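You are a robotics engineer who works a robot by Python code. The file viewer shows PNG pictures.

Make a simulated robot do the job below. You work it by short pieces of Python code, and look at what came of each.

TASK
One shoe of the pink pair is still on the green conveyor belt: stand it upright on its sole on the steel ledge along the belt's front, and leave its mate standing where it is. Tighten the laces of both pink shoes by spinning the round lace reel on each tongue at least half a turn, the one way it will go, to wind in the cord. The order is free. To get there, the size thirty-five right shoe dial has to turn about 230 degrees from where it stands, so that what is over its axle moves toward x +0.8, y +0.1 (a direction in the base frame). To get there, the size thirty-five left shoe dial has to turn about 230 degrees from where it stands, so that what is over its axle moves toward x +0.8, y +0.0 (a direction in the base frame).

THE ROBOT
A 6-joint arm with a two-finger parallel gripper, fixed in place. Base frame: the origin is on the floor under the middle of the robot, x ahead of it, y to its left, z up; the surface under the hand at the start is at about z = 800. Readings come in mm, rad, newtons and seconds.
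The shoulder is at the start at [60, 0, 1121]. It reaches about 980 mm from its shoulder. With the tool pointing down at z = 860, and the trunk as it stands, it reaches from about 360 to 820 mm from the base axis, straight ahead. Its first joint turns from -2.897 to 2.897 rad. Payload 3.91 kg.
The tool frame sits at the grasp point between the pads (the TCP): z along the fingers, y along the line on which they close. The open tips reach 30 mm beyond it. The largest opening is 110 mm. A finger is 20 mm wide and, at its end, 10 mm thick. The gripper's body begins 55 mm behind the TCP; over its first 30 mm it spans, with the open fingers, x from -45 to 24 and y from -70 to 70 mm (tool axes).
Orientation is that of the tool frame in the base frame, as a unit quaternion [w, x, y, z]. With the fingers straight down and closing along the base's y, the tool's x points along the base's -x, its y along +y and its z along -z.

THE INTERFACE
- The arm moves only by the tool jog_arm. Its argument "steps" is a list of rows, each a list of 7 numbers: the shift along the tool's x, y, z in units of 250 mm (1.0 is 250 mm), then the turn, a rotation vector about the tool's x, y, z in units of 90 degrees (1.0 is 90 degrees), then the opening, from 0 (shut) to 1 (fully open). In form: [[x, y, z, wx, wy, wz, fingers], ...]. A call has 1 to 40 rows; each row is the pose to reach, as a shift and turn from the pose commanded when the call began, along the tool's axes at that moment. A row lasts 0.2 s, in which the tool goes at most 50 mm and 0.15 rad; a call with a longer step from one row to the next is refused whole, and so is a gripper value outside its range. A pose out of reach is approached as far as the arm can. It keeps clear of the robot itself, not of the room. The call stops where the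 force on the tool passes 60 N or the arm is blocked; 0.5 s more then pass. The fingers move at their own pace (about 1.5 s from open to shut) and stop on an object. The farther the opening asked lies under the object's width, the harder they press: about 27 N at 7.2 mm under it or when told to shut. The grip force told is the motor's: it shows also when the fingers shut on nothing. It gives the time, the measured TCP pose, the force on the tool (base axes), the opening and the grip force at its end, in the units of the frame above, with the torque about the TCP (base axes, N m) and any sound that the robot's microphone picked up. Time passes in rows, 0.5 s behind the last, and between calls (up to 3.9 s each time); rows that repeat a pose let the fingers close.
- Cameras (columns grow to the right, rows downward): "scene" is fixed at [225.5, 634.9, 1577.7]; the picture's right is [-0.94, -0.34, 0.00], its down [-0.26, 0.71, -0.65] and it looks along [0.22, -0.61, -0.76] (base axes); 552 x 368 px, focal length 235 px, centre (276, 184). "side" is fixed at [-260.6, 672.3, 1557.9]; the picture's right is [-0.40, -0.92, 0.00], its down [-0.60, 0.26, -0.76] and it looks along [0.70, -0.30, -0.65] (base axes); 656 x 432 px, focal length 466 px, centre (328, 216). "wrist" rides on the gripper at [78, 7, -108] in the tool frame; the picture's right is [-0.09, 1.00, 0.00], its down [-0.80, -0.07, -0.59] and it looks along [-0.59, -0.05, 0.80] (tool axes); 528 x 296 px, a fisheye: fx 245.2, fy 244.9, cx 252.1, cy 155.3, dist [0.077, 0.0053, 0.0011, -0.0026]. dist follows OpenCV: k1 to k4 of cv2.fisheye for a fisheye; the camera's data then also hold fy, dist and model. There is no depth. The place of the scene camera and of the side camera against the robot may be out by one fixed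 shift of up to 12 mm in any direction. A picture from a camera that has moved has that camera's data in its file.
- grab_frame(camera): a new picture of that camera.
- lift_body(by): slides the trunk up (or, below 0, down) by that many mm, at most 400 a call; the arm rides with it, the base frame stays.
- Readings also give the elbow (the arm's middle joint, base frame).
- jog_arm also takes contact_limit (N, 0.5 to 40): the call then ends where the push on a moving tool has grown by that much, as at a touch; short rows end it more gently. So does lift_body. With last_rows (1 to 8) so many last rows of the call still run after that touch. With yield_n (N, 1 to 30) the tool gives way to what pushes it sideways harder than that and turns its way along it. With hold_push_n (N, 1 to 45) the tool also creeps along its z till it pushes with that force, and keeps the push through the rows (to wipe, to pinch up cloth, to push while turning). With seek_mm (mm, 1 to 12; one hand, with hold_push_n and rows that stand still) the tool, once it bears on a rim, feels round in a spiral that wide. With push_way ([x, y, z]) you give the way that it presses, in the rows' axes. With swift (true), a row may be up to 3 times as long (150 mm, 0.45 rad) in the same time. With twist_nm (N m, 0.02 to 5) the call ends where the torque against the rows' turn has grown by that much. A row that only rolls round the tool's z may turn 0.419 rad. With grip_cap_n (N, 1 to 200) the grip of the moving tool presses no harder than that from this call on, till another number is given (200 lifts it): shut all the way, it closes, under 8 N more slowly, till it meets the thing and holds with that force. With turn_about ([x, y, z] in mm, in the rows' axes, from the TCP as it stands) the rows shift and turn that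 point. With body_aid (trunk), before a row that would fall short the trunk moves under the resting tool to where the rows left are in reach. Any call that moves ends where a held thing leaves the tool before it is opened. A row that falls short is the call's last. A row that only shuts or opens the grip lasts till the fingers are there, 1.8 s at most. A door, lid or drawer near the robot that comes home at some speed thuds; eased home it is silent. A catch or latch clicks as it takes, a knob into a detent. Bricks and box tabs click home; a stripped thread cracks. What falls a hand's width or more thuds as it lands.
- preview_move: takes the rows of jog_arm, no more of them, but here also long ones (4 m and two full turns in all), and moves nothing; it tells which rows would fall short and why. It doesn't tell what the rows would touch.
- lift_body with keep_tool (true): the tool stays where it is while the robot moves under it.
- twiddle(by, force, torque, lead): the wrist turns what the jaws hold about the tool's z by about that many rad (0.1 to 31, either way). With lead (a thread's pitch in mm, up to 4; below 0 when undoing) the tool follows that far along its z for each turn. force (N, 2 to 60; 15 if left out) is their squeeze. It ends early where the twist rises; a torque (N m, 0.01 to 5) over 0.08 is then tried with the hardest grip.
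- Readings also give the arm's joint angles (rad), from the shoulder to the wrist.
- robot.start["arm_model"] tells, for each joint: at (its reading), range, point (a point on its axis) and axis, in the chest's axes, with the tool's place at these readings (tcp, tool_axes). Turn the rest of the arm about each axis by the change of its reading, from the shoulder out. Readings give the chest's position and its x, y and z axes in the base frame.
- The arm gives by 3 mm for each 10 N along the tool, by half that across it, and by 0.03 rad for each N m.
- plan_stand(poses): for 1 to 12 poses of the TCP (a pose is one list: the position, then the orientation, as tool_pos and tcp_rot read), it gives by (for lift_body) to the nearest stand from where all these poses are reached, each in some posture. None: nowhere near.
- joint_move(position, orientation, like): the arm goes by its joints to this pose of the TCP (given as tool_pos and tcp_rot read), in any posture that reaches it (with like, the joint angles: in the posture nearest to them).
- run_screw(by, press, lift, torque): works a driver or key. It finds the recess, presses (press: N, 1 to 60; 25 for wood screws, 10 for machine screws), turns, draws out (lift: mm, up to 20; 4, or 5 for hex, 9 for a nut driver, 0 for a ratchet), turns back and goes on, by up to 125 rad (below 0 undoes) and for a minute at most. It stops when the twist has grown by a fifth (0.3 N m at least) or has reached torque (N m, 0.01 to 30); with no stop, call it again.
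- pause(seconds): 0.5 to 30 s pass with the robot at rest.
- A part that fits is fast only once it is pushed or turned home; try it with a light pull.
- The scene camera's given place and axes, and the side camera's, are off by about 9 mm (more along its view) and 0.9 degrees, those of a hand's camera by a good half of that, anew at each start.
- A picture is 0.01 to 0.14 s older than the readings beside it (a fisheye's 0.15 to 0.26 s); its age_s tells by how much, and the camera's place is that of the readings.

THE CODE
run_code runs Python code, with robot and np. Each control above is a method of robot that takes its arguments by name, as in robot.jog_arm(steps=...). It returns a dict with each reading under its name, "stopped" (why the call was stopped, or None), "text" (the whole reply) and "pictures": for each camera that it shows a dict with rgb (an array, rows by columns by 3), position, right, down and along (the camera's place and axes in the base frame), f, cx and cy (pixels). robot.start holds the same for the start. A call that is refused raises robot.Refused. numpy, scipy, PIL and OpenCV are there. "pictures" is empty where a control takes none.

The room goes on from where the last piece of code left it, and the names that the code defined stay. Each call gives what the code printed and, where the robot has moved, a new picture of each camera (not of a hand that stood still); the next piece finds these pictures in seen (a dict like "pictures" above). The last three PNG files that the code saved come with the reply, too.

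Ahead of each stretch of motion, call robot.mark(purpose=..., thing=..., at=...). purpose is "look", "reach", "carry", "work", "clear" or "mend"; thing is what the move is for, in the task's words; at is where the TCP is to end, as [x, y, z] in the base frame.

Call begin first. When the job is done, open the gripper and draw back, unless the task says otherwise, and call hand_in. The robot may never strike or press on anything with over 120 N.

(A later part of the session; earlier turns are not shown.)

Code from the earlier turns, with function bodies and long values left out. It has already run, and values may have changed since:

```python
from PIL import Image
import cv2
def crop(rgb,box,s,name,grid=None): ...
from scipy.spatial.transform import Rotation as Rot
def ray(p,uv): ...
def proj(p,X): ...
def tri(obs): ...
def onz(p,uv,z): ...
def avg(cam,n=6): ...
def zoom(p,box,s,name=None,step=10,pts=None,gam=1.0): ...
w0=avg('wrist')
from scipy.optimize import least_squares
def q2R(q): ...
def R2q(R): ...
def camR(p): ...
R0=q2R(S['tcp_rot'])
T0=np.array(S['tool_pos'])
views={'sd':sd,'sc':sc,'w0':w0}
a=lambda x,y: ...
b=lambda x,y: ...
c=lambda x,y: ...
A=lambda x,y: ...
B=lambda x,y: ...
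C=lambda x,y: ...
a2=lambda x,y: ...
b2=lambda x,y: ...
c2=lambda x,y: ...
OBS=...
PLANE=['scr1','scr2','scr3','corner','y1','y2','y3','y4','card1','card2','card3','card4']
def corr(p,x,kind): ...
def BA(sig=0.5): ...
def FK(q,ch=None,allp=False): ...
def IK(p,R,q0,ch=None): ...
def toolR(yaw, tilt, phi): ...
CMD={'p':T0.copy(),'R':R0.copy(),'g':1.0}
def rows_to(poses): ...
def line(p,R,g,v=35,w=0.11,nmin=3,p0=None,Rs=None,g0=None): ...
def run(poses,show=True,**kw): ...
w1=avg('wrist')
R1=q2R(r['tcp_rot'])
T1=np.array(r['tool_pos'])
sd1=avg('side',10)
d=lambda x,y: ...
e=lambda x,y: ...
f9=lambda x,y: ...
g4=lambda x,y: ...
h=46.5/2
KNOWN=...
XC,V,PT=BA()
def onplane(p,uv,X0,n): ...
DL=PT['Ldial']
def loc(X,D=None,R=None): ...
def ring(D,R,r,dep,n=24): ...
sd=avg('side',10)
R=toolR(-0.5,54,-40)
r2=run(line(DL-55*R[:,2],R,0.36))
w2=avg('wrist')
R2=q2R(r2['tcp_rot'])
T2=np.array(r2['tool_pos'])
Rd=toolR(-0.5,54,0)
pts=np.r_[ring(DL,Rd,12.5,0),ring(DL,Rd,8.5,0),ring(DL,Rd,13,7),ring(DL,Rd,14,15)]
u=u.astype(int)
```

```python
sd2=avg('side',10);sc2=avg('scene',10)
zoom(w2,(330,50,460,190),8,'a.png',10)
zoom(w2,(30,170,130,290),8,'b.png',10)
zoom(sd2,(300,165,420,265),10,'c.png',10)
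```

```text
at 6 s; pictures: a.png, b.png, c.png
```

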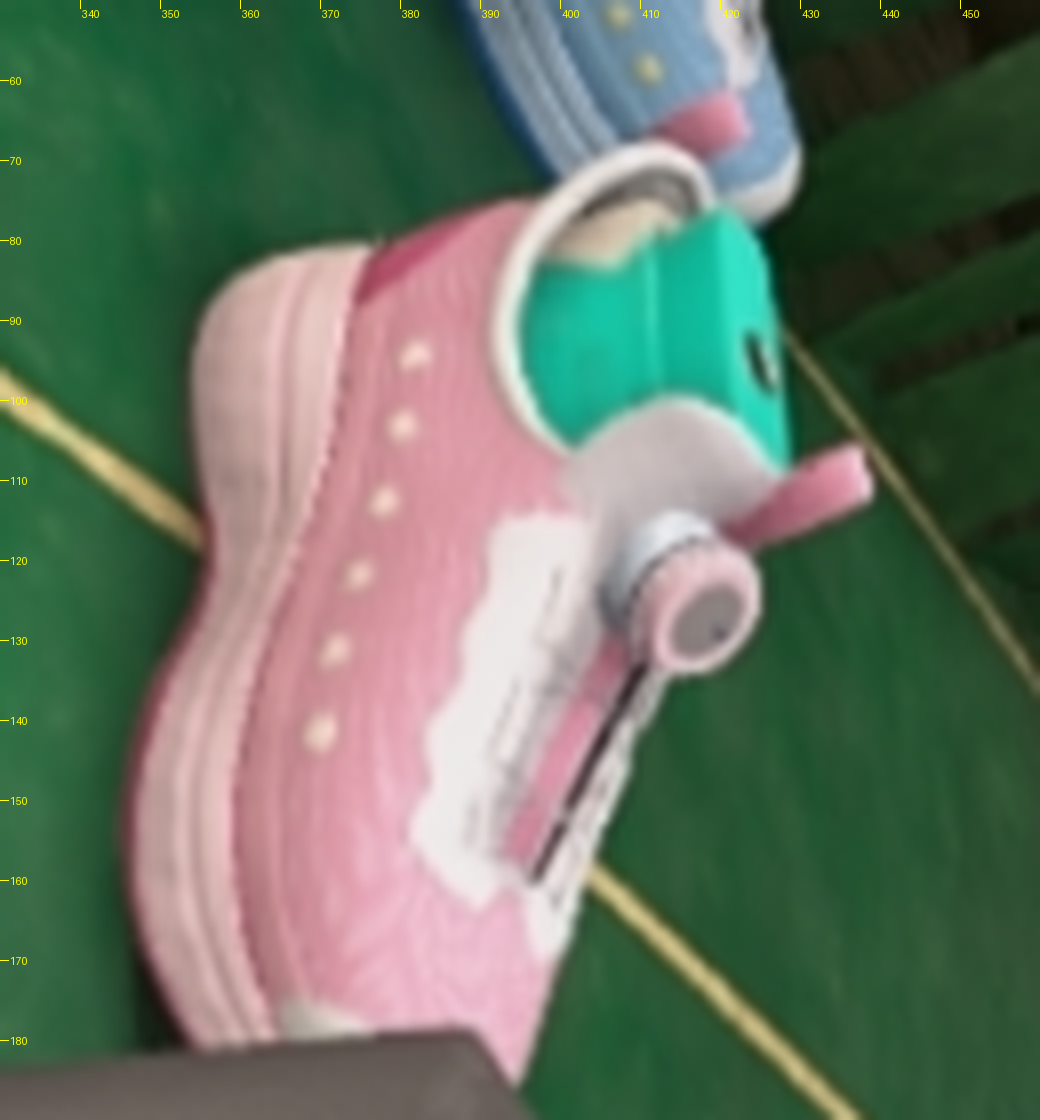

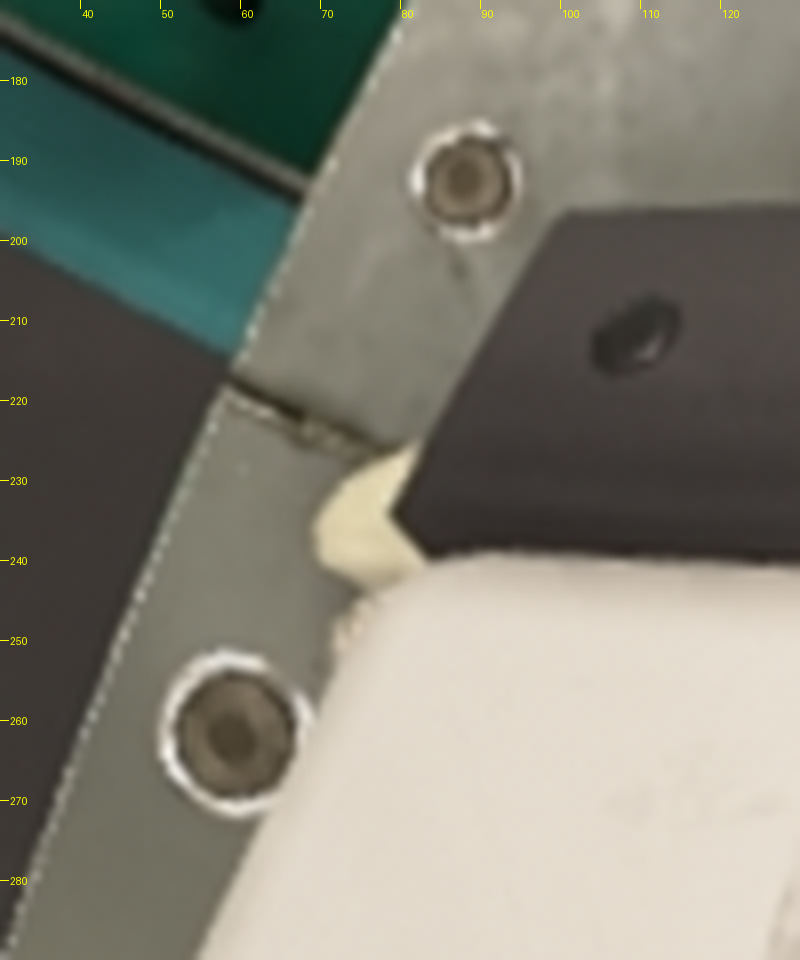

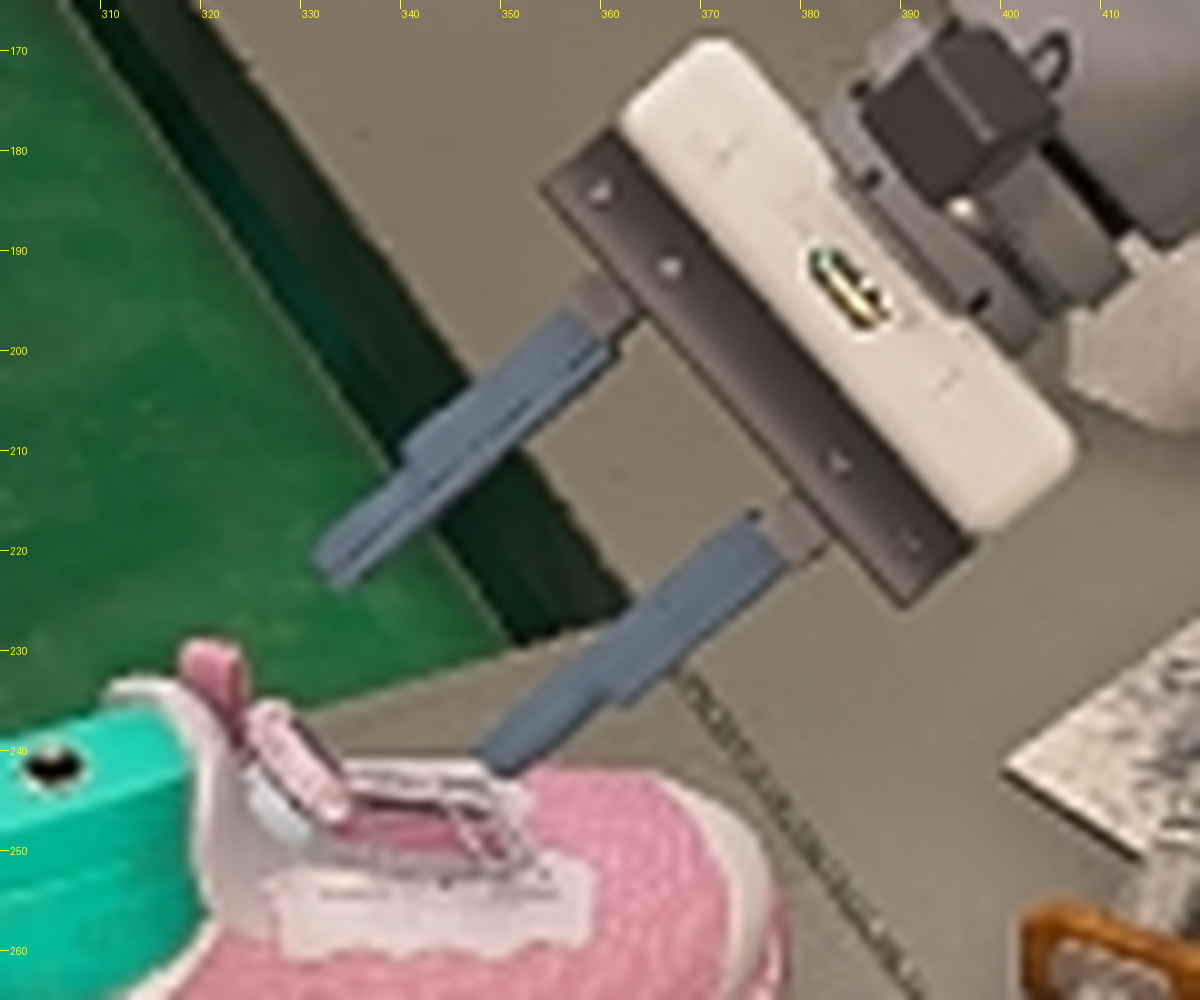

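```python
i8=lambda x,y:('w2',(330+x/8,50+y/8)); j8=lambda x,y:('w2',(30+x/8,170+y/8)); k5=lambda x,y:('w2',(120+x/5,y/5)); k16=lambda x,y:('w2',(212+x/16,73+y/16)); s10=lambda x,y:('sd',(300+x/10,165+y/10))
OBS['Ldial']=[('sd',(312+556/28,225+410/28)),('w1',(230+418/20,48+498/20)),k16(589,630)]
OBS['Lhole'].append(k5(798,263));OBS['scr1'].append(j8(467,181));OBS['scr2'].append(j8(236,734));OBS['yend'].append(k5(990,448))
OBS['Lst1'].append(k5(516,316));OBS['Lst3'].append(k5(481,388))
OBS['Rhole'].append(i8(761,364));OBS['Rdial']=[('sd',(205+522/22,172+342/22)),B(293,337),C(605,528),i8(708,619)]
for i,(p1,p2,p3) in enumerate(zip([(415,355),(403,425),(385,500),(360,574),(337,649),(320,733)],[(291,353),(331,346),(373,341),(413,338),(453,333),(493,324)],[(317,535),(344,494),(372,453),(400,418),(426,382),(450,343)])):
    OBS['Rst%d'%i]=[i8(*p1),A(*p2),B(*p3)]
TP={'w0':(T0,R0,T0,R0),'w1':(T1,R1,np.array([359.69,282.19,990.24]),toolR(-1,53,-90)),'w2':(T2,R2,CMD['p'].copy(),CMD['R'].copy())}
h=39.8/2
TK=[('w0',[0,60,30],a(690,341),1.),('w0',[0,-60,30],a(881,303),1.),('w0',[0,64,30],b(935,456),1.),
('w0',[10,-55,30],c(223,601),1.),('w0',[-10,-55,30],c(261,710),1.5),('w0',[10,55,30],c(1046,536),1.),('w0',[-10,55,30],c(1037,660),1.5),
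('w1',[10,23.2,30],f9(772,303),.7),('w1',[-10,32,30],f9(717,234),.7),('w1',[-10,-23.2,30],f9(843,358),.7),('w1',[10,-32,30],f9(896,424),.7),
('w1',[10,-23.2,30],g4(316,464),1.),('w1',[10,23.2,30],g4(610,438),1.),
('w2',[10,-h,30],k5(472,578),1.),('w2',[10,h,30],k5(786,550),1.),('w2',[0,h+4.5,30],s10(328,574),.5),('w2',[0,-h-4.5,30],s10(492,763),.5)]
def nominal():
    Rm=Rot.from_matrix([TP[k][1].T@camR(views[k]) for k in TP]+[TP[k][3].T@camR(views[k]) for k in TP]).mean().as_matrix()
    tm=np.mean([TP[k][1].T@(views[k]['position']-TP[k][0]) for k in TP]+[[78,7,-108]]*2,0);return Rm,tm
def toolest(k,Rm,tm):
    T,R_,Tc,Rc=TP[k];Rr=Rot.from_matrix([R_,camR(views[k])@Rm.T]).mean().as_matrix()
    return (T+views[k]['position']-Rr@tm)/2,Rr
def wcam(T,Rr,x,Rm,tm):
    p=dict(w0);p['position']=T+Rr@tm;p['right'],p['down'],p['along']=(Rr@Rm).T;return corr(p,x,'w')
def BA2(sig=0.4,show=None):
    global RM,TM
    RM,TM=nominal();W=list(TP);TE={k:toolest(k,RM,TM) for k in W};n0=19+6*len(W)
    names=list(OBS); X0=[tri([(views[v],uv) for v,uv in OBS[n]])[0] for n in names]
    byv={v:[(i,uv) for i,n in enumerate(names) for vv,uv in OBS[n] if vv==v] for v in views}
    def mk(x):
        V={k:corr(views[k],x,k) for k in('sd','sc')};TT={}
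        for j,k in enumerate(W):
            e=x[19+6*j:25+6*j];TT[k]=(TE[k][0]+e[:3],TE[k][1]@Rot.from_rotvec(e[3:]).as_matrix());V[k]=wcam(*TT[k],x,RM,TM);V[k]['rgb']=views[k]['rgb']
        return V,TT
    def f(x):
        V,TT=mk(x);r=[];XX=x[n0:].reshape(-1,3)
        for v,L in byv.items():
            if L: r+=list(((proj(V[v],XX[[i for i,_ in L]])-np.array([u for _,u in L]))/sig).ravel())
        r+=[(XX[names.index(n),2]-x[18])/.7 for n in PLANE]
        for k,X,(v,uv),s in TK: r+=list((proj(V[v],TT[k][0]+TT[k][1]@np.array(X))[0]-uv)/s)
        r+=list(x[:18]/np.array([8,8,12,.01,.01,.01]*2+[3,3,5,.006,.006,.006])); r.append((x[18]-800)/8)
        r+=list(x[19:n0]/np.array([.4,.4,.4,.0015,.0015,.0015]*len(W)))
        return np.array(r)
    s=least_squares(f,np.r_[np.zeros(18),800,np.zeros(6*len(W)),np.ravel(X0)],loss='soft_l1',x_scale='jac')
    x=s.x;V,TT=mk(x);print(x[:18].reshape(3,6),x[18]);print(x[19:n0].reshape(-1,6))
    PT=dict(zip(names,x[n0:].reshape(-1,3)));sdv=np.sqrt(np.diag(np.linalg.inv(s.jac.T@s.jac)))[n0:].reshape(-1,3)
    for i,n in enumerate(names):
        if n[0] in 'LRsc' or n=='yend': print(n,PT[n].round(1),sdv[i].round(1),[round(float(np.linalg.norm(proj(V[v],PT[n])[0]-uv)),1) for v,uv in OBS[n]])
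    print([(proj(V[v],TT[k][0]+TT[k][1]@np.array(X))[0]-uv).round(1).tolist() for k,X,(v,uv),s_ in TK])
    return x,V,PT,TT
XC,V,PT,TT=BA2()
print('dial in tool',TT['w2'][1].T@(PT['Ldial']-TT['w2'][0]), 'cmd',CMD['R'].T@(PT['Ldial']-CMD['p']))
```

```text
[[  3.233  -2.235 -18.797   0.002   0.002  -0.003]
 [  5.791   5.731  -0.545  -0.012   0.01    0.005]
 [  3.249  -0.534  -6.952  -0.008   0.002   0.001]] 801.7782549962883
[[ 0.028  0.191 -0.05  -0.002 -0.     0.   ]
 [ 0.42  -0.254 -0.211  0.004 -0.001 -0.   ]
 [-0.44   0.042  0.277 -0.     0.001 -0.   ]]
Rhole [621.3 599.7 919.3] [1.9 1.4 1.6] [0.1, 0.3, 0.4, 0.2]
Rdial [624.8 541.5 904.8] [1.9 1.4 1.6] [0.4, 0.5, 0.4, 0.2]
Rheeltab [611.9 668.2 920.9] [2.  1.7 1.9] [0.0, 0.2, 0.2]
Rtab [622.4 563.4 939.9] [1.8 1.3 1.7] [0.2, 0.2, 0.2]
yend [493.3 575.4 792.2] [1.5 1.5 2. ] [0.3, 0.1, 0.3, 0.6, 0.4]
Lhole [359.6 448.6 926.7] [0.8 1.  1. ] [0.5, 0.9, 0.2, 0.2]
Lheeltab [360.8 520.1 927.6] [1.  1.2 1.4] [1.0, 0.5, 0.2]
Ltab [360.5 414.1 948.1] [0.8 1.  1. ] [0.6, 0.2]
scr1 [269.  286.6 801.7] [0.9 0.8 1.3] [0.1, 0.4, 0.1, 0.2]
scr2 [270.  211.5 801.6] [0.9 0.9 1.4] [0.2, 0.4, 0.0, 0.1]
scr3 [1335.2  212.8  801.8] [6.4 3.1 1.5] [0.3, 0.3]
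corner [479.9 251.3 801. ] [1.4 0.9 1.5] [0.3, 1.0, 0.4, 0.2]
card1 [432.5  94.2 802.1] [1.4 1.1 1.5] [0.5, 0.0, 0.2]
card2 [353.3  63.2 801.9] [1.7 1.8 1.5] [0.2, 0.3]
card3 [315.4 167.2 801.9] [1.6 1.5 1.5] [0.2, 0.3]
card4 [393.5 197.9 802.1] [1.1 1.  1.5] [0.7, 0.5, 0.1]
cup [ 598.2 -106.6  861.9] [2.5 2.2 3.3] [0.2, 0.6, 0.3]
Ldial [359.6 391.2 912.1] [0.7 0.8 1. ] [0.1, 0.2, 0.2]
Lst1 [329.  457.3 861.2] [0.9 1.1 1.3] [0.2, 0.5, 0.4]
Lst2 [330.5 439.1 858.2] [0.9 1.  1.3] [0.1, 0.0]
Lst3 [332.9 430.9 859. ] [1.  1.5 1.7] [5.3, 8.1, 7.1]
Rst0 [587.9 605.5 853. ] [1.9 1.5 1.8] [0.1, 0.2, 0.1]
Rst1 [588.4 586.8 850.8] [1.9 1.4 1.8] [0.1, 0.1, 0.2]
Rst2 [588.4 567.3 847.8] [1.8 1.4 1.8] [0.1, 0.1, 0.1]
Rst3 [587.6 548.7 843.9] [1.8 1.3 1.8] [0.1, 0.1, 0.1]
Rst4 [586.6 529.8 841.3] [1.8 1.3 1.8] [0.1, 0.0, 0.1]
Rst5 [586.8 509.9 839.9] [1.8 1.2 1.8] [0.2, 0.1, 0.3]
[[-0.1, -1.0], [0.3, -0.9], [0.1, -0.6], [1.3, -0.2], [1.2, 1.9], [-0.1, -0.4], [-0.6, 0.5], [0.4, 0.4], [-0.0, 0.0], [-0.4, -0.8], [0.1, -0.3], [1.9, -0.7], [-1.1, 0.1], [1.4, -0.7], [-0.9, -0.0], [0.5, 0.3], [-0.4, -0.3]]
dial in tool [-3.17   0.334 55.597] cmd [-2.81  -0.497 55.488]
at 6 s; pictures: none, as the robot has not moved
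```

```python
OBS['Lst2'].append(OBS['Lst3'].pop())
XC,V,PT,TT=BA2()
print('dial in tool',TT['w2'][1].T@(PT['Ldial']-TT['w2'][0]), 'cmd',CMD['R'].T@(PT['Ldial']-CMD['p']))
from scipy.ndimage import map_coordinates
def discedge(p,uv,r0,r1,n=48,ch='R'):
    im=p['rgb'].astype(float);F=im[...,0] if ch=='R' else im[...,0]-im[...,1];out=[]
    for t in np.linspace(0,2*np.pi,n,endpoint=False):
        rr=np.arange(r0,r1,.05);xs=uv[0]+rr*np.cos(t);ys=uv[1]+rr*np.sin(t)
        v=map_coordinates(F,[ys-.5,xs-.5],order=3);g=np.gradient(v);i=np.argmax(g);out.append((xs[i],ys[i]))
    return np.array(out)
E={'L1':('w1',discedge(w1,OBS['Ldial'][1][1],6.5,10.5)),'L2':('w2',discedge(w2,OBS['Ldial'][2][1],8,13.5)),'R2':('w2',discedge(w2,OBS['Rdial'][3][1],2,6))}
for k,(v,ed) in E.items():
    D=PT[k[0]+'dial']
    def f(x):
        Rq=toolR(x[0],x[1],0);L=np.array([Rq.T@(onplane(V[v],u,D,Rq[:,2])-D) for u in ed]);return np.hypot(L[:,0]-x[2],L[:,1]-x[3])-x[4]
    s=least_squares(f,[0,54,0,0,8.5],loss='soft_l1',f_scale=.15);print(k,s.x,np.std(s.fun))
```

```text
[[  3.769  -1.996 -18.691   0.003   0.001  -0.003]
 [  6.122   5.642  -0.343  -0.012   0.009   0.005]
 [  3.383  -0.627  -6.813  -0.009   0.002   0.001]] 801.5815310820535
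[[ 0.017  0.185 -0.049 -0.002 -0.     0.   ]
 [ 0.391 -0.289 -0.244  0.004 -0.001 -0.   ]
 [-0.376  0.068  0.319 -0.     0.001  0.   ]]
Rhole [621.3 599.7 919.2] [1.9 1.4 1.6] [0.1, 0.3, 0.4, 0.2]
Rdial [624.9 541.4 904.6] [1.9 1.4 1.6] [0.5, 0.5, 0.4, 0.2]
Rheeltab [612.  668.2 920.7] [2.  1.7 1.9] [0.0, 0.2, 0.2]
Rtab [622.5 563.3 939.7] [1.8 1.3 1.7] [0.2, 0.2, 0.2]
yend [493.4 575.3 792. ] [1.5 1.5 2. ] [0.3, 0.1, 0.3, 0.5, 0.4]
Lhole [359.7 448.6 926.6] [0.8 0.9 1. ] [0.5, 0.8, 0.3, 0.1]
Lheeltab [360.8 519.9 927.4] [1.  1.2 1.4] [1.0, 0.5, 0.2]
Ltab [360.4 414.  948. ] [0.8 1.  1. ] [0.7, 0.2]
scr1 [269.  286.6 801.5] [0.9 0.8 1.4] [0.2, 0.5, 0.2, 0.2]
scr2 [270.  211.4 801.4] [0.9 0.9 1.4] [0.2, 0.3, 0.0, 0.1]
scr3 [1335.8  212.9  801.6] [6.4 3.1 1.5] [0.3, 0.3]
corner [480.1 251.2 800.8] [1.4 0.9 1.6] [0.3, 1.0, 0.4, 0.2]
card1 [432.7  94.1 801.9] [1.4 1.1 1.5] [0.5, 0.0, 0.2]
card2 [353.4  63.1 801.7] [1.7 1.8 1.5] [0.2, 0.3]
card3 [315.5 167.1 801.7] [1.5 1.5 1.5] [0.2, 0.3]
card4 [393.6 197.8 801.9] [1.1 1.  1.6] [0.7, 0.5, 0.1]
cup [ 598.3 -106.6  861.8] [2.5 2.2 3.3] [0.2, 0.6, 0.3]
Ldial [359.7 391.3 912. ] [0.7 0.8 1.1] [0.2, 0.3, 0.3]
Lst1 [329.1 457.3 861.1] [0.9 1.  1.3] [0.2, 0.4, 0.3]
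Lst2 [330.3 438.9 858.2] [0.8 1.  1.3] [0.1, 0.2, 0.2]
Lst3 [330.7 419.6 856. ] [0.9 1.  1.3] [0.1, 0.0]
Rst0 [587.9 605.5 852.9] [1.9 1.5 1.8] [0.1, 0.2, 0.1]
Rst1 [588.5 586.8 850.6] [1.9 1.4 1.8] [0.1, 0.1, 0.2]
Rst2 [588.4 567.2 847.7] [1.8 1.4 1.8] [0.1, 0.1, 0.1]
Rst3 [587.7 548.7 843.8] [1.8 1.3 1.8] [0.1, 0.1, 0.1]
Rst4 [586.7 529.8 841.2] [1.8 1.3 1.8] [0.1, 0.0, 0.1]
Rst5 [586.9 509.9 839.8] [1.8 1.2 1.8] [0.2, 0.1, 0.3]
[[-0.2, -1.0], [0.3, -1.0], [0.1, -0.6], [1.2, -0.2], [1.1, 2.0], [-0.1, -0.4], [-0.6, 0.5], [0.4, 0.3], [-0.1, -0.0], [-0.5, -0.8], [0.1, -0.3], [1.8, -0.6], [-1.2, 0.1], [1.3, -0.7], [-0.9, -0.0], [0.4, 0.3], [-0.5, -0.3]]
dial in tool [-3.273  0.306 55.735] cmd [-2.918 -0.446 55.623]
L1 [ 0.197 51.722 -0.452  0.034  8.769] 0.17518310775158
L2 [-2.747 49.284 -0.022  0.103  8.629] 0.1193082864483673
R2 [ 6.335 53.961 -0.26   0.212  8.782] 0.22562588128668662
at 6 s; pictures: none, as the robot has not moved
```

```python
DL=PT['Ldial'].copy();yawL,tiltL=-0.5,52.5
R=toolR(yawL,tiltL,-40);PL=DL-22.5*R[:,2]
robot.mark(purpose='reach',thing='lace reel of the pink shoe on the ledge',at=[float(x) for x in PL])
r=run(line(PL,R,0.36,v=8),contact_limit=4)
if not r['stopped']:
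    w3=avg('wrist',3);sd3=avg('side',6)
    r=run([(PL,R,0.17)]*3,grip_cap_n=18)
    w4=avg('wrist',4);sd4=avg('side',6)
    def side_by(ims,name):
        W=sum(i.width for i in ims);o=Image.new('RGB',(W,max(i.height for i in ims)));x=0
        for i in ims:o.paste(i,(x,0));x+=i.width
        o.save(name)
    side_by([zoom(w,(190,50,310,180),6) for w in(w3,w4)],'a.png');side_by([zoom(w,(305,215,365,270),12) for w in(sd3,sd4)],'b.png')
```

```text
time_s: 7.6
tool_pos: [359.0, 373.8, 926.6]
tcp_rot: [-0.186, 0.382, 0.812, 0.4]
wrist_force: [-0.1, -1.0, -0.2]
moment: [0.01, -0.02, 0.03]
grip_width: 39.9
grip_force: 0.1
joint angles: [-0.616, 0.665, 0.0, 2.337, 2.094, 0.836, -0.543]
elbow: [286.4, 159.2, 1413.8]
joints allow a turn about the tool's z of: [3.491, -2.443]
trunk travel left (down, up): [-546.0, 64.0]
chest position: [0.5, -0.6, 1120.7]
chest axes: [[1.0, -0.0002, 0.0002], [0.0002, 1.0, -0.0002], [-0.0002, 0.0002, 1.0]]
err [-0.542  0.335  0.938] [ 0.004  0.    -0.   ]
time_s: 8.9
tool_pos: [359.2, 374.8, 927.4]
tcp_rot: [-0.185, 0.382, 0.812, 0.4]
wrist_force: [-0.1, -0.1, 1.1]
mean force: [-0.08, -0.04, 0.34]
moment: [-0.06, 0.09, 0.11]
grip_width: 26.8
grip_force: 15.4
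joint angles: [-0.616, 0.667, 0.0, 2.335, 2.094, 0.838, -0.545]
elbow: [286.4, 159.2, 1413.8]
joints allow a turn about the tool's z of: [3.491, -2.443]
trunk travel left (down, up): [-546.0, 64.0]
chest position: [0.8, -0.8, 1120.7]
chest axes: [[1.0, -0.0001, 0.0], [0.0001, 1.0, 0.0], [0.0, 0.0, 1.0]]
err [-0.342  1.335  1.738] [ 0.003 -0.001 -0.001]
at 9 s; pictures: scene, wrist, side, a.png, b.png
```

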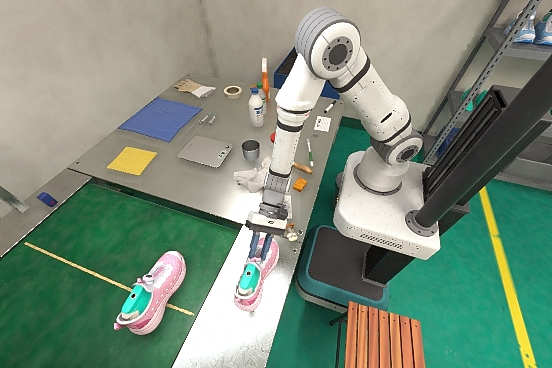

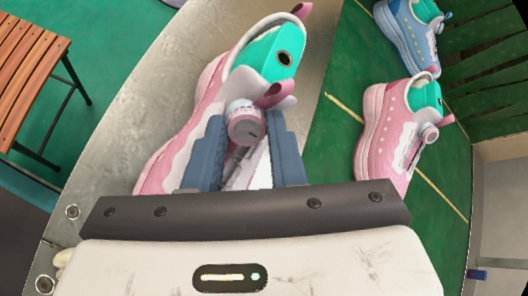

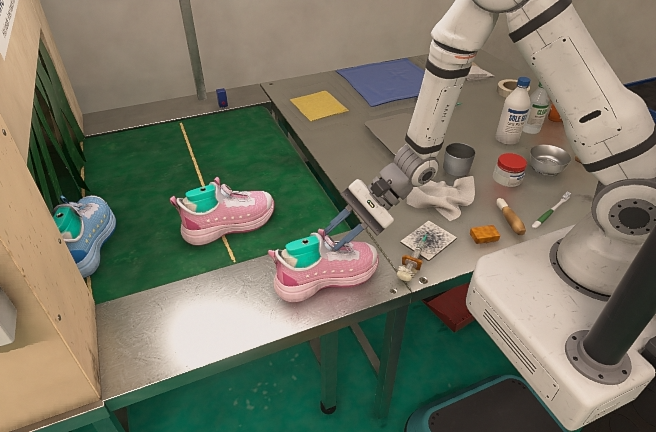

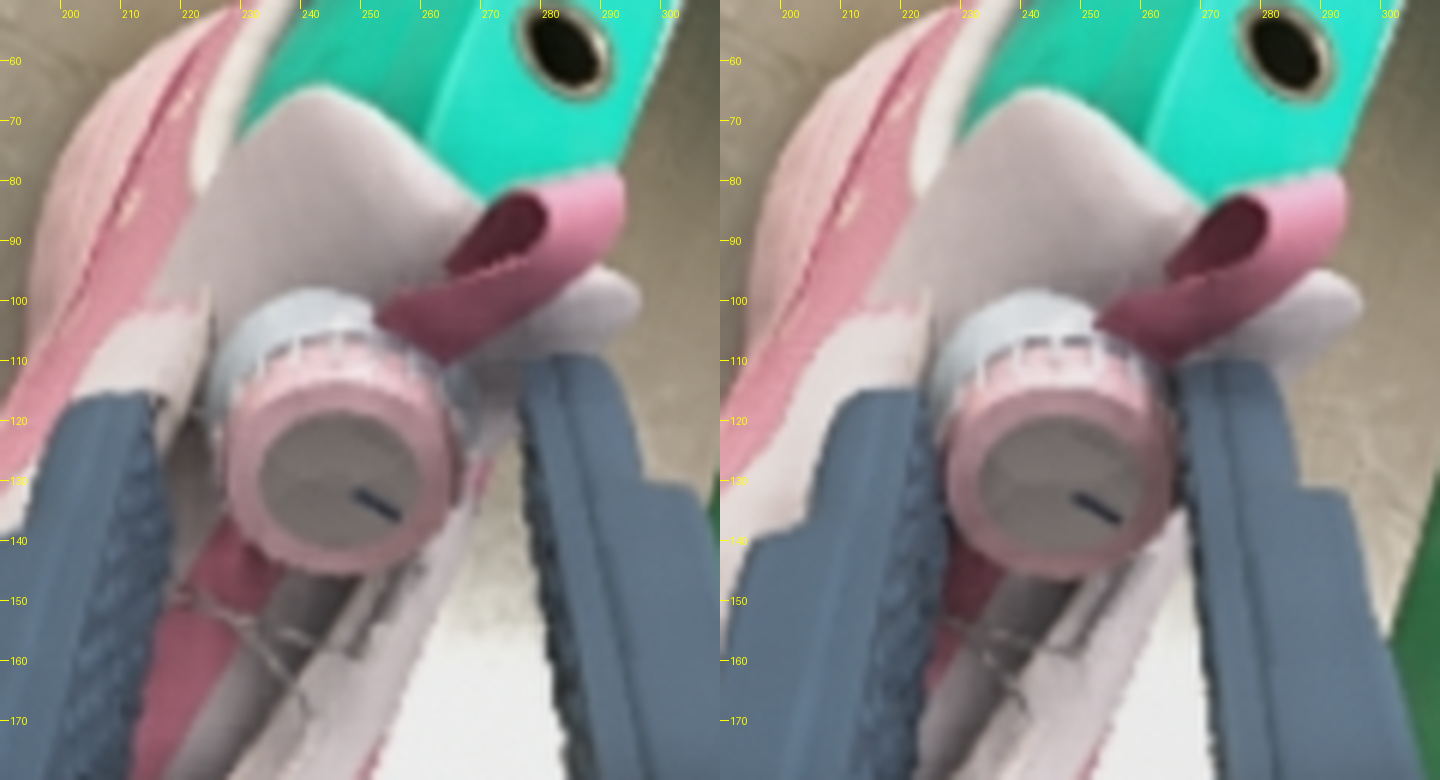

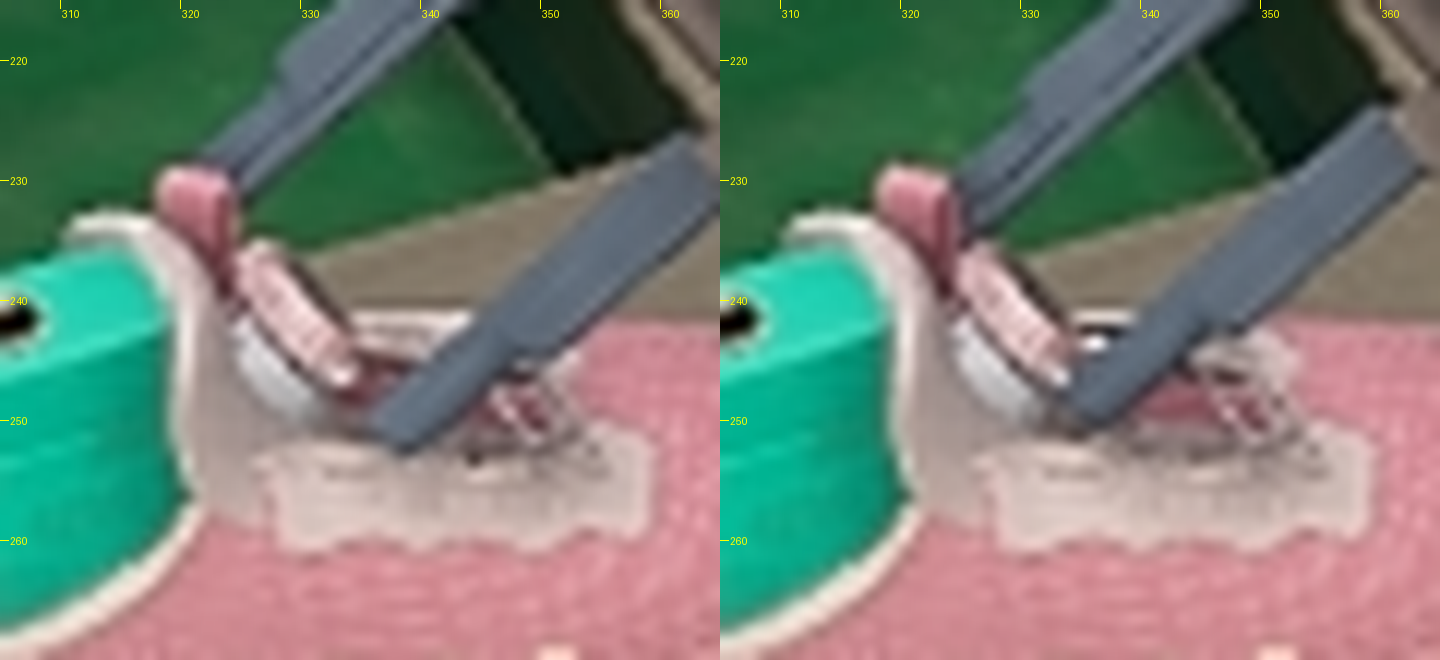

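```python
def roll(P,yaw,tilt,a0,a1,g,n=7):
    t=(np.arange(n)+.5)/n;vel=np.minimum(1,np.minimum(t,1-t)/0.18);s=np.cumsum(vel)/vel.sum()
    return [(P,toolR(yaw,tilt,a0+(a1-a0)*k),g) for k in s]
def curcam(w,r):
    T=np.array(r['tool_pos']);Rr=Rot.from_matrix([q2R(r['tcp_rot']),camR(w)@RM.T]).mean().as_matrix();T=(T+w['position']-Rr@TM)/2
    p=wcam(T,Rr,XC,RM,TM);p['rgb']=w['rgb'];return p
def face(w,r,D,yaw,tilt,half=45,s=6):
    # picture of the dial's plane, heel up
    p=curcam(w,r);Rq=toolR(yaw,tilt,0);g=np.arange(-half*s,half*s)/s;U,W_=np.meshgrid(g,g)
    X=D+U.reshape(-1,1)*Rq[:,1]-W_.reshape(-1,1)*Rq[:,0];uv=(proj(p,X)-.5).astype(np.float32).reshape(len(g),len(g),2)
    im=cv2.remap(w['rgb'],uv[...,0],uv[...,1],cv2.INTER_CUBIC);return im
def mark(w,r,D,yaw,tilt):
    s=8;im=face(w,r,D,yaw,tilt,20,s).astype(float);pk=im[...,0]-im[...,1];t=np.radians(np.arange(360.));best=None
    for cx in np.arange(-6,6.1,.25):
        for cy in np.arange(-6,6.1,.25):
            f=lambda rr:map_coordinates(pk,[(20+cy-rr*np.cos(t[::10]))*s,(20+cx+rr*np.sin(t[::10]))*s],order=1).mean()
            v=f(10.2)-f(7.3)
            if best is None or v>best[0]:best=(v,cx,cy)
    _,cx,cy=best;pr=np.mean([map_coordinates(im[...,0],[(20+cy-rr*np.cos(t))*s,(20+cx+rr*np.sin(t))*s],order=1) for rr in(3.5,4.5,5.5,6.5,7)],0)
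    return dict(right=cx,down=cy,angle_cw=int(np.argmin(pr)))
print('before',mark(w4,r,DL,yawL,tiltL));r4=r
robot.mark(purpose='work',thing='lace reel of the pink shoe on the ledge',at=[float(x) for x in PL])
r=run(roll(PL,yawL,tiltL,-40,38,0.17,8),twist_nm=0.35)
w5=avg('wrist',4);sd5=avg('side',6);print('after',mark(w5,r,DL,yawL,tiltL))
side_by([Image.fromarray(face(w,rr,DL,yawL,tiltL,60,5)) for w,rr in((w4,r4),(w5,r))],'a.png');side_by([zoom(w,(260,205,390,310),6) for w in(sd4,sd5)],'b.png')
```

```text
before {'right': np.float64(-1.25), 'down': np.float64(-0.5), 'angle_cw': 90}
time_s: 10.9
tool_pos: [359.4, 372.6, 925.8]
tcp_rot: [-0.398, 0.809, 0.386, 0.193]
wrist_force: [1.8, -0.7, 0.7]
moment: [0.09, 0.07, 0.09]
grip_width: 26.8
grip_force: 15.0
joint angles: [-0.614, 0.668, 0.0, 2.335, 2.096, 0.843, 0.822]
elbow: [286.8, 162.4, 1410.4]
joints allow a turn about the tool's z of: [2.094, -3.84]
trunk travel left (down, up): [-546.0, 64.0]
chest position: [0.9, -0.8, 1120.7]
chest axes: [[1.0, -0.0001, -0.0002], [0.0001, 1.0, 0.0], [0.0002, 0.0, 1.0]]
err [-0.142 -0.865  0.138] [ 0.002 -0.001  0.009]
after {'right': np.float64(0.0), 'down': np.float64(0.0), 'angle_cw': 172}
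at 11 s; pictures: scene, wrist, side, a.png, b.png
```

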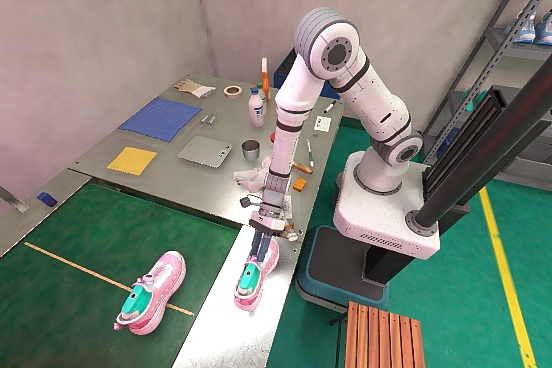

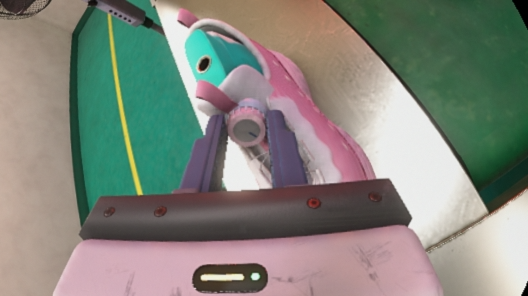

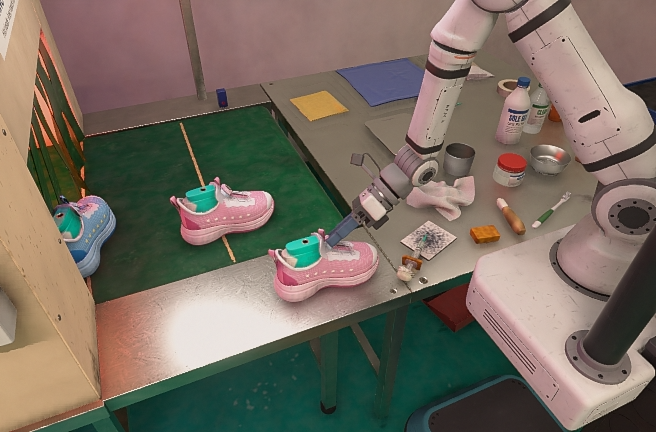

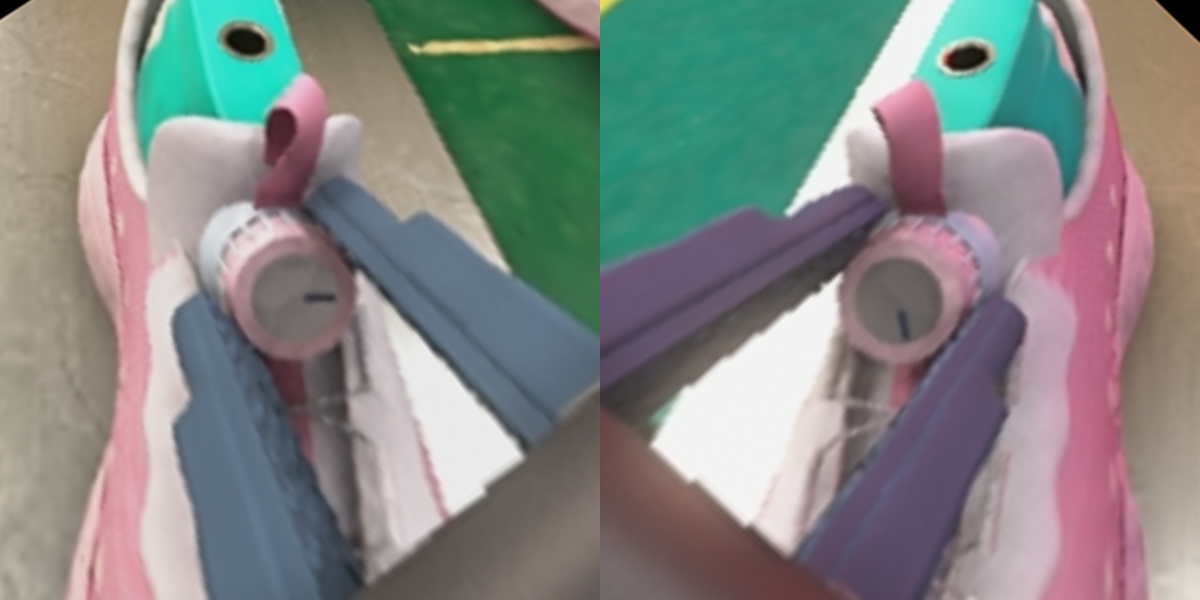

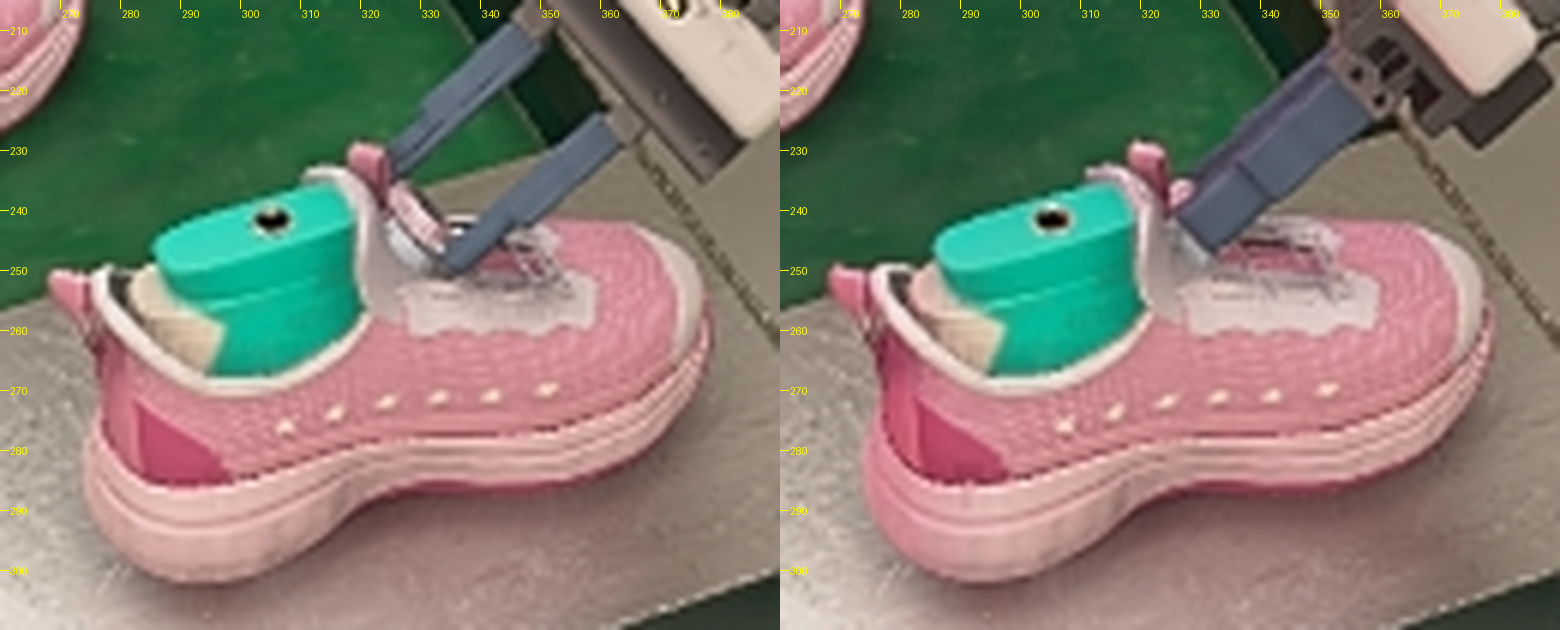

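```python
def brief(r):
    print({k:r.get(k) for k in('stopped','time_s','tool_pos','wrist_force','mean force','moment','grip_width','grip_force')},[l for l in r['text'].split('\n') if 'sound' in l or 'heard' in l])
def regrip(P,yaw,tilt,a1,a0):
    r=run([(P,toolR(yaw,tilt,a1),0.325)]*2+roll(P,yaw,tilt,a1,a0,0.325,6),show=False);brief(r)
    if r['stopped']: return r
    r=run([(P,toolR(yaw,tilt,a0),0.17)]*2,show=False);brief(r);return r
r=regrip(PL,yawL,tiltL,38,-39)
w6=avg('wrist',4);r6=r;m=mark(w6,r,DL,yawL,tiltL);print(m)
if not r['stopped'] and 24<r['grip_width']<29 and abs(m['angle_cw']-168)<20:
    r=run(roll(PL,yawL,tiltL,-39,38,0.17,8),show=False,twist_nm=0.35);brief(r)
w7=avg('wrist',4);sd7=avg('side',6);print('after',mark(w7,r,DL,yawL,tiltL))
side_by([Image.fromarray(face(w,rr,DL,yawL,tiltL,60,5)) for w,rr in((w6,r6),(w7,r))],'a.png');side_by([zoom(w,(260,205,390,310),6) for w in(sd4,sd7)],'b.png')
```

```text
{'stopped': None, 'time_s': 13.1, 'tool_pos': [359.6, 374.5, 926.3], 'wrist_force': [0.0, 1.2, 0.1], 'mean force': None, 'moment': [0.02, 0.03, 0.0], 'grip_width': 36.0, 'grip_force': 0.1} []
{'stopped': None, 'time_s': 14.3, 'tool_pos': [359.2, 374.5, 925.7], 'wrist_force': [0.4, 0.0, 1.4], 'mean force': [0.06, 0.08, 0.52], 'moment': [0.02, 0.0, 0.02], 'grip_width': 26.8, 'grip_force': 16.2} []
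{'right': np.float64(-0.5), 'down': np.float64(0.5), 'angle_cw': 167}
{'stopped': None, 'time_s': 16.5, 'tool_pos': [358.5, 372.2, 925.7], 'wrist_force': [3.8, 1.1, 1.4], 'mean force': None, 'moment': [0.04, -0.07, -0.04], 'grip_width': 26.8, 'grip_force': 15.8} []
after {'right': np.float64(-1.75), 'down': np.float64(1.25), 'angle_cw': 244}
at 16 s; pictures: scene, wrist, side, a.png, b.png
```

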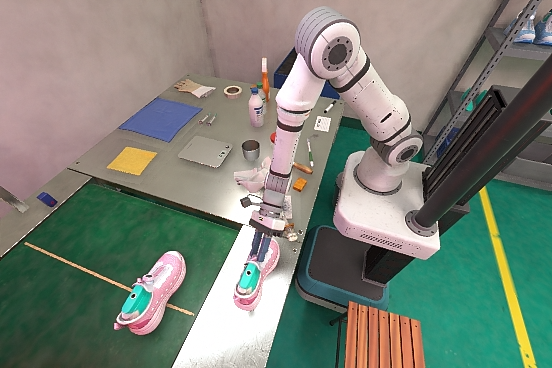

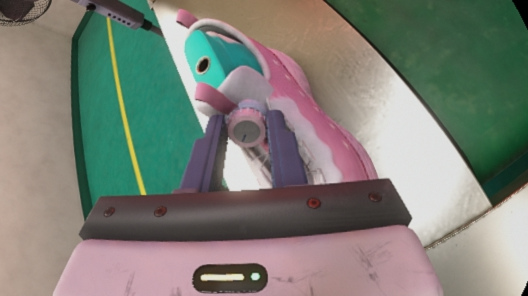

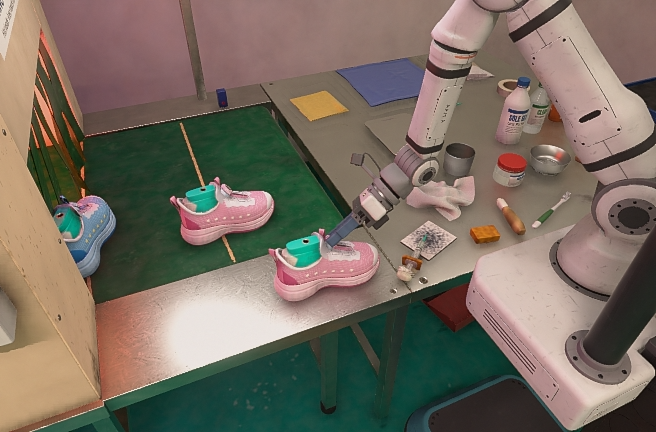

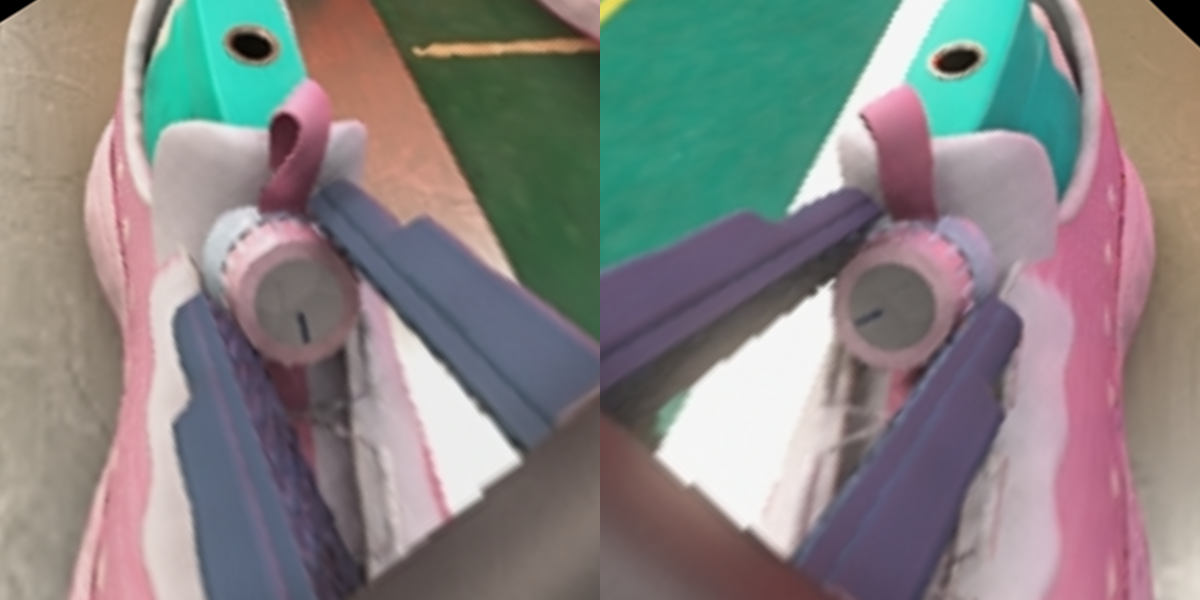

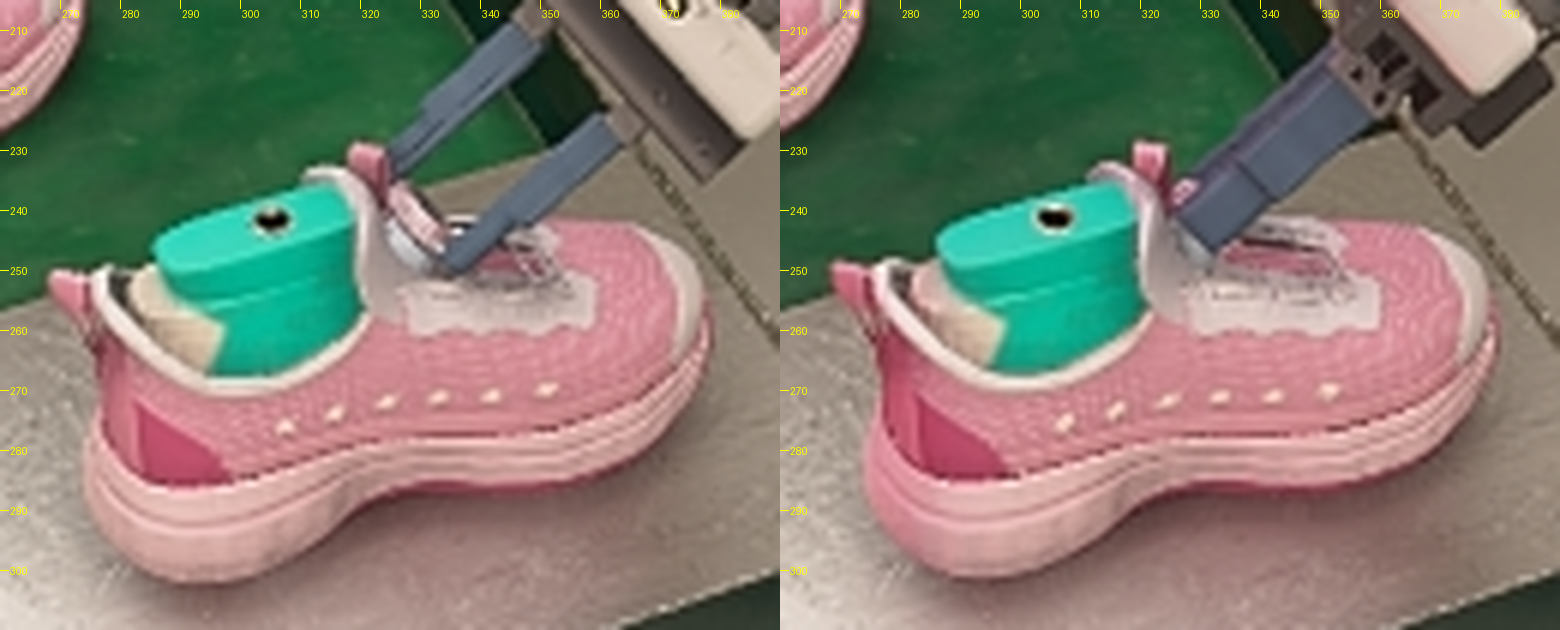

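```python
r=regrip(PL,yawL,tiltL,38,-42)
w8=avg('wrist',4);r8=r;m=mark(w8,r,DL,yawL,tiltL);print(m)
if not r['stopped'] and 24<r['grip_width']<29 and abs(m['angle_cw']-244)<20:
    r=run(roll(PL,yawL,tiltL,-42,37,0.17,8),show=False,twist_nm=0.35);brief(r)
w9=avg('wrist',4);sd9=avg('side',6);print('after',mark(w9,r,DL,yawL,tiltL))
side_by([Image.fromarray(face(w,rr,DL,yawL,tiltL,60,5)) for w,rr in((w8,r8),(w9,r))],'a.png');side_by([zoom(w,(260,205,390,310),6) for w in(sd4,sd9)],'b.png')
```

```text
{'stopped': None, 'time_s': 19.1, 'tool_pos': [360.1, 373.6, 927.7], 'wrist_force': [0.2, 0.6, -1.3], 'mean force': None, 'moment': [0.0, 0.02, -0.01], 'grip_width': 36.1, 'grip_force': 0.2} []
{'stopped': None, 'time_s': 20.3, 'tool_pos': [360.2, 373.4, 927.4], 'wrist_force': [0.2, -1.8, 0.0], 'mean force': [0.16, -1.05, -0.03], 'moment': [-0.1, -0.02, 0.01], 'grip_width': 27.2, 'grip_force': 16.3} []
{'right': np.float64(1.25), 'down': np.float64(-0.5), 'angle_cw': 241}
{'stopped': None, 'time_s': 22.4, 'tool_pos': [360.0, 374.1, 925.6], 'wrist_force': [1.6, -1.5, -0.1], 'mean force': None, 'moment': [0.0, -0.18, 0.01], 'grip_width': 27.2, 'grip_force': 15.7} []
after {'right': np.float64(-0.25), 'down': np.float64(0.5), 'angle_cw': 317}
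at 22 s; pictures: scene, wrist, side, a.png, b.png
```

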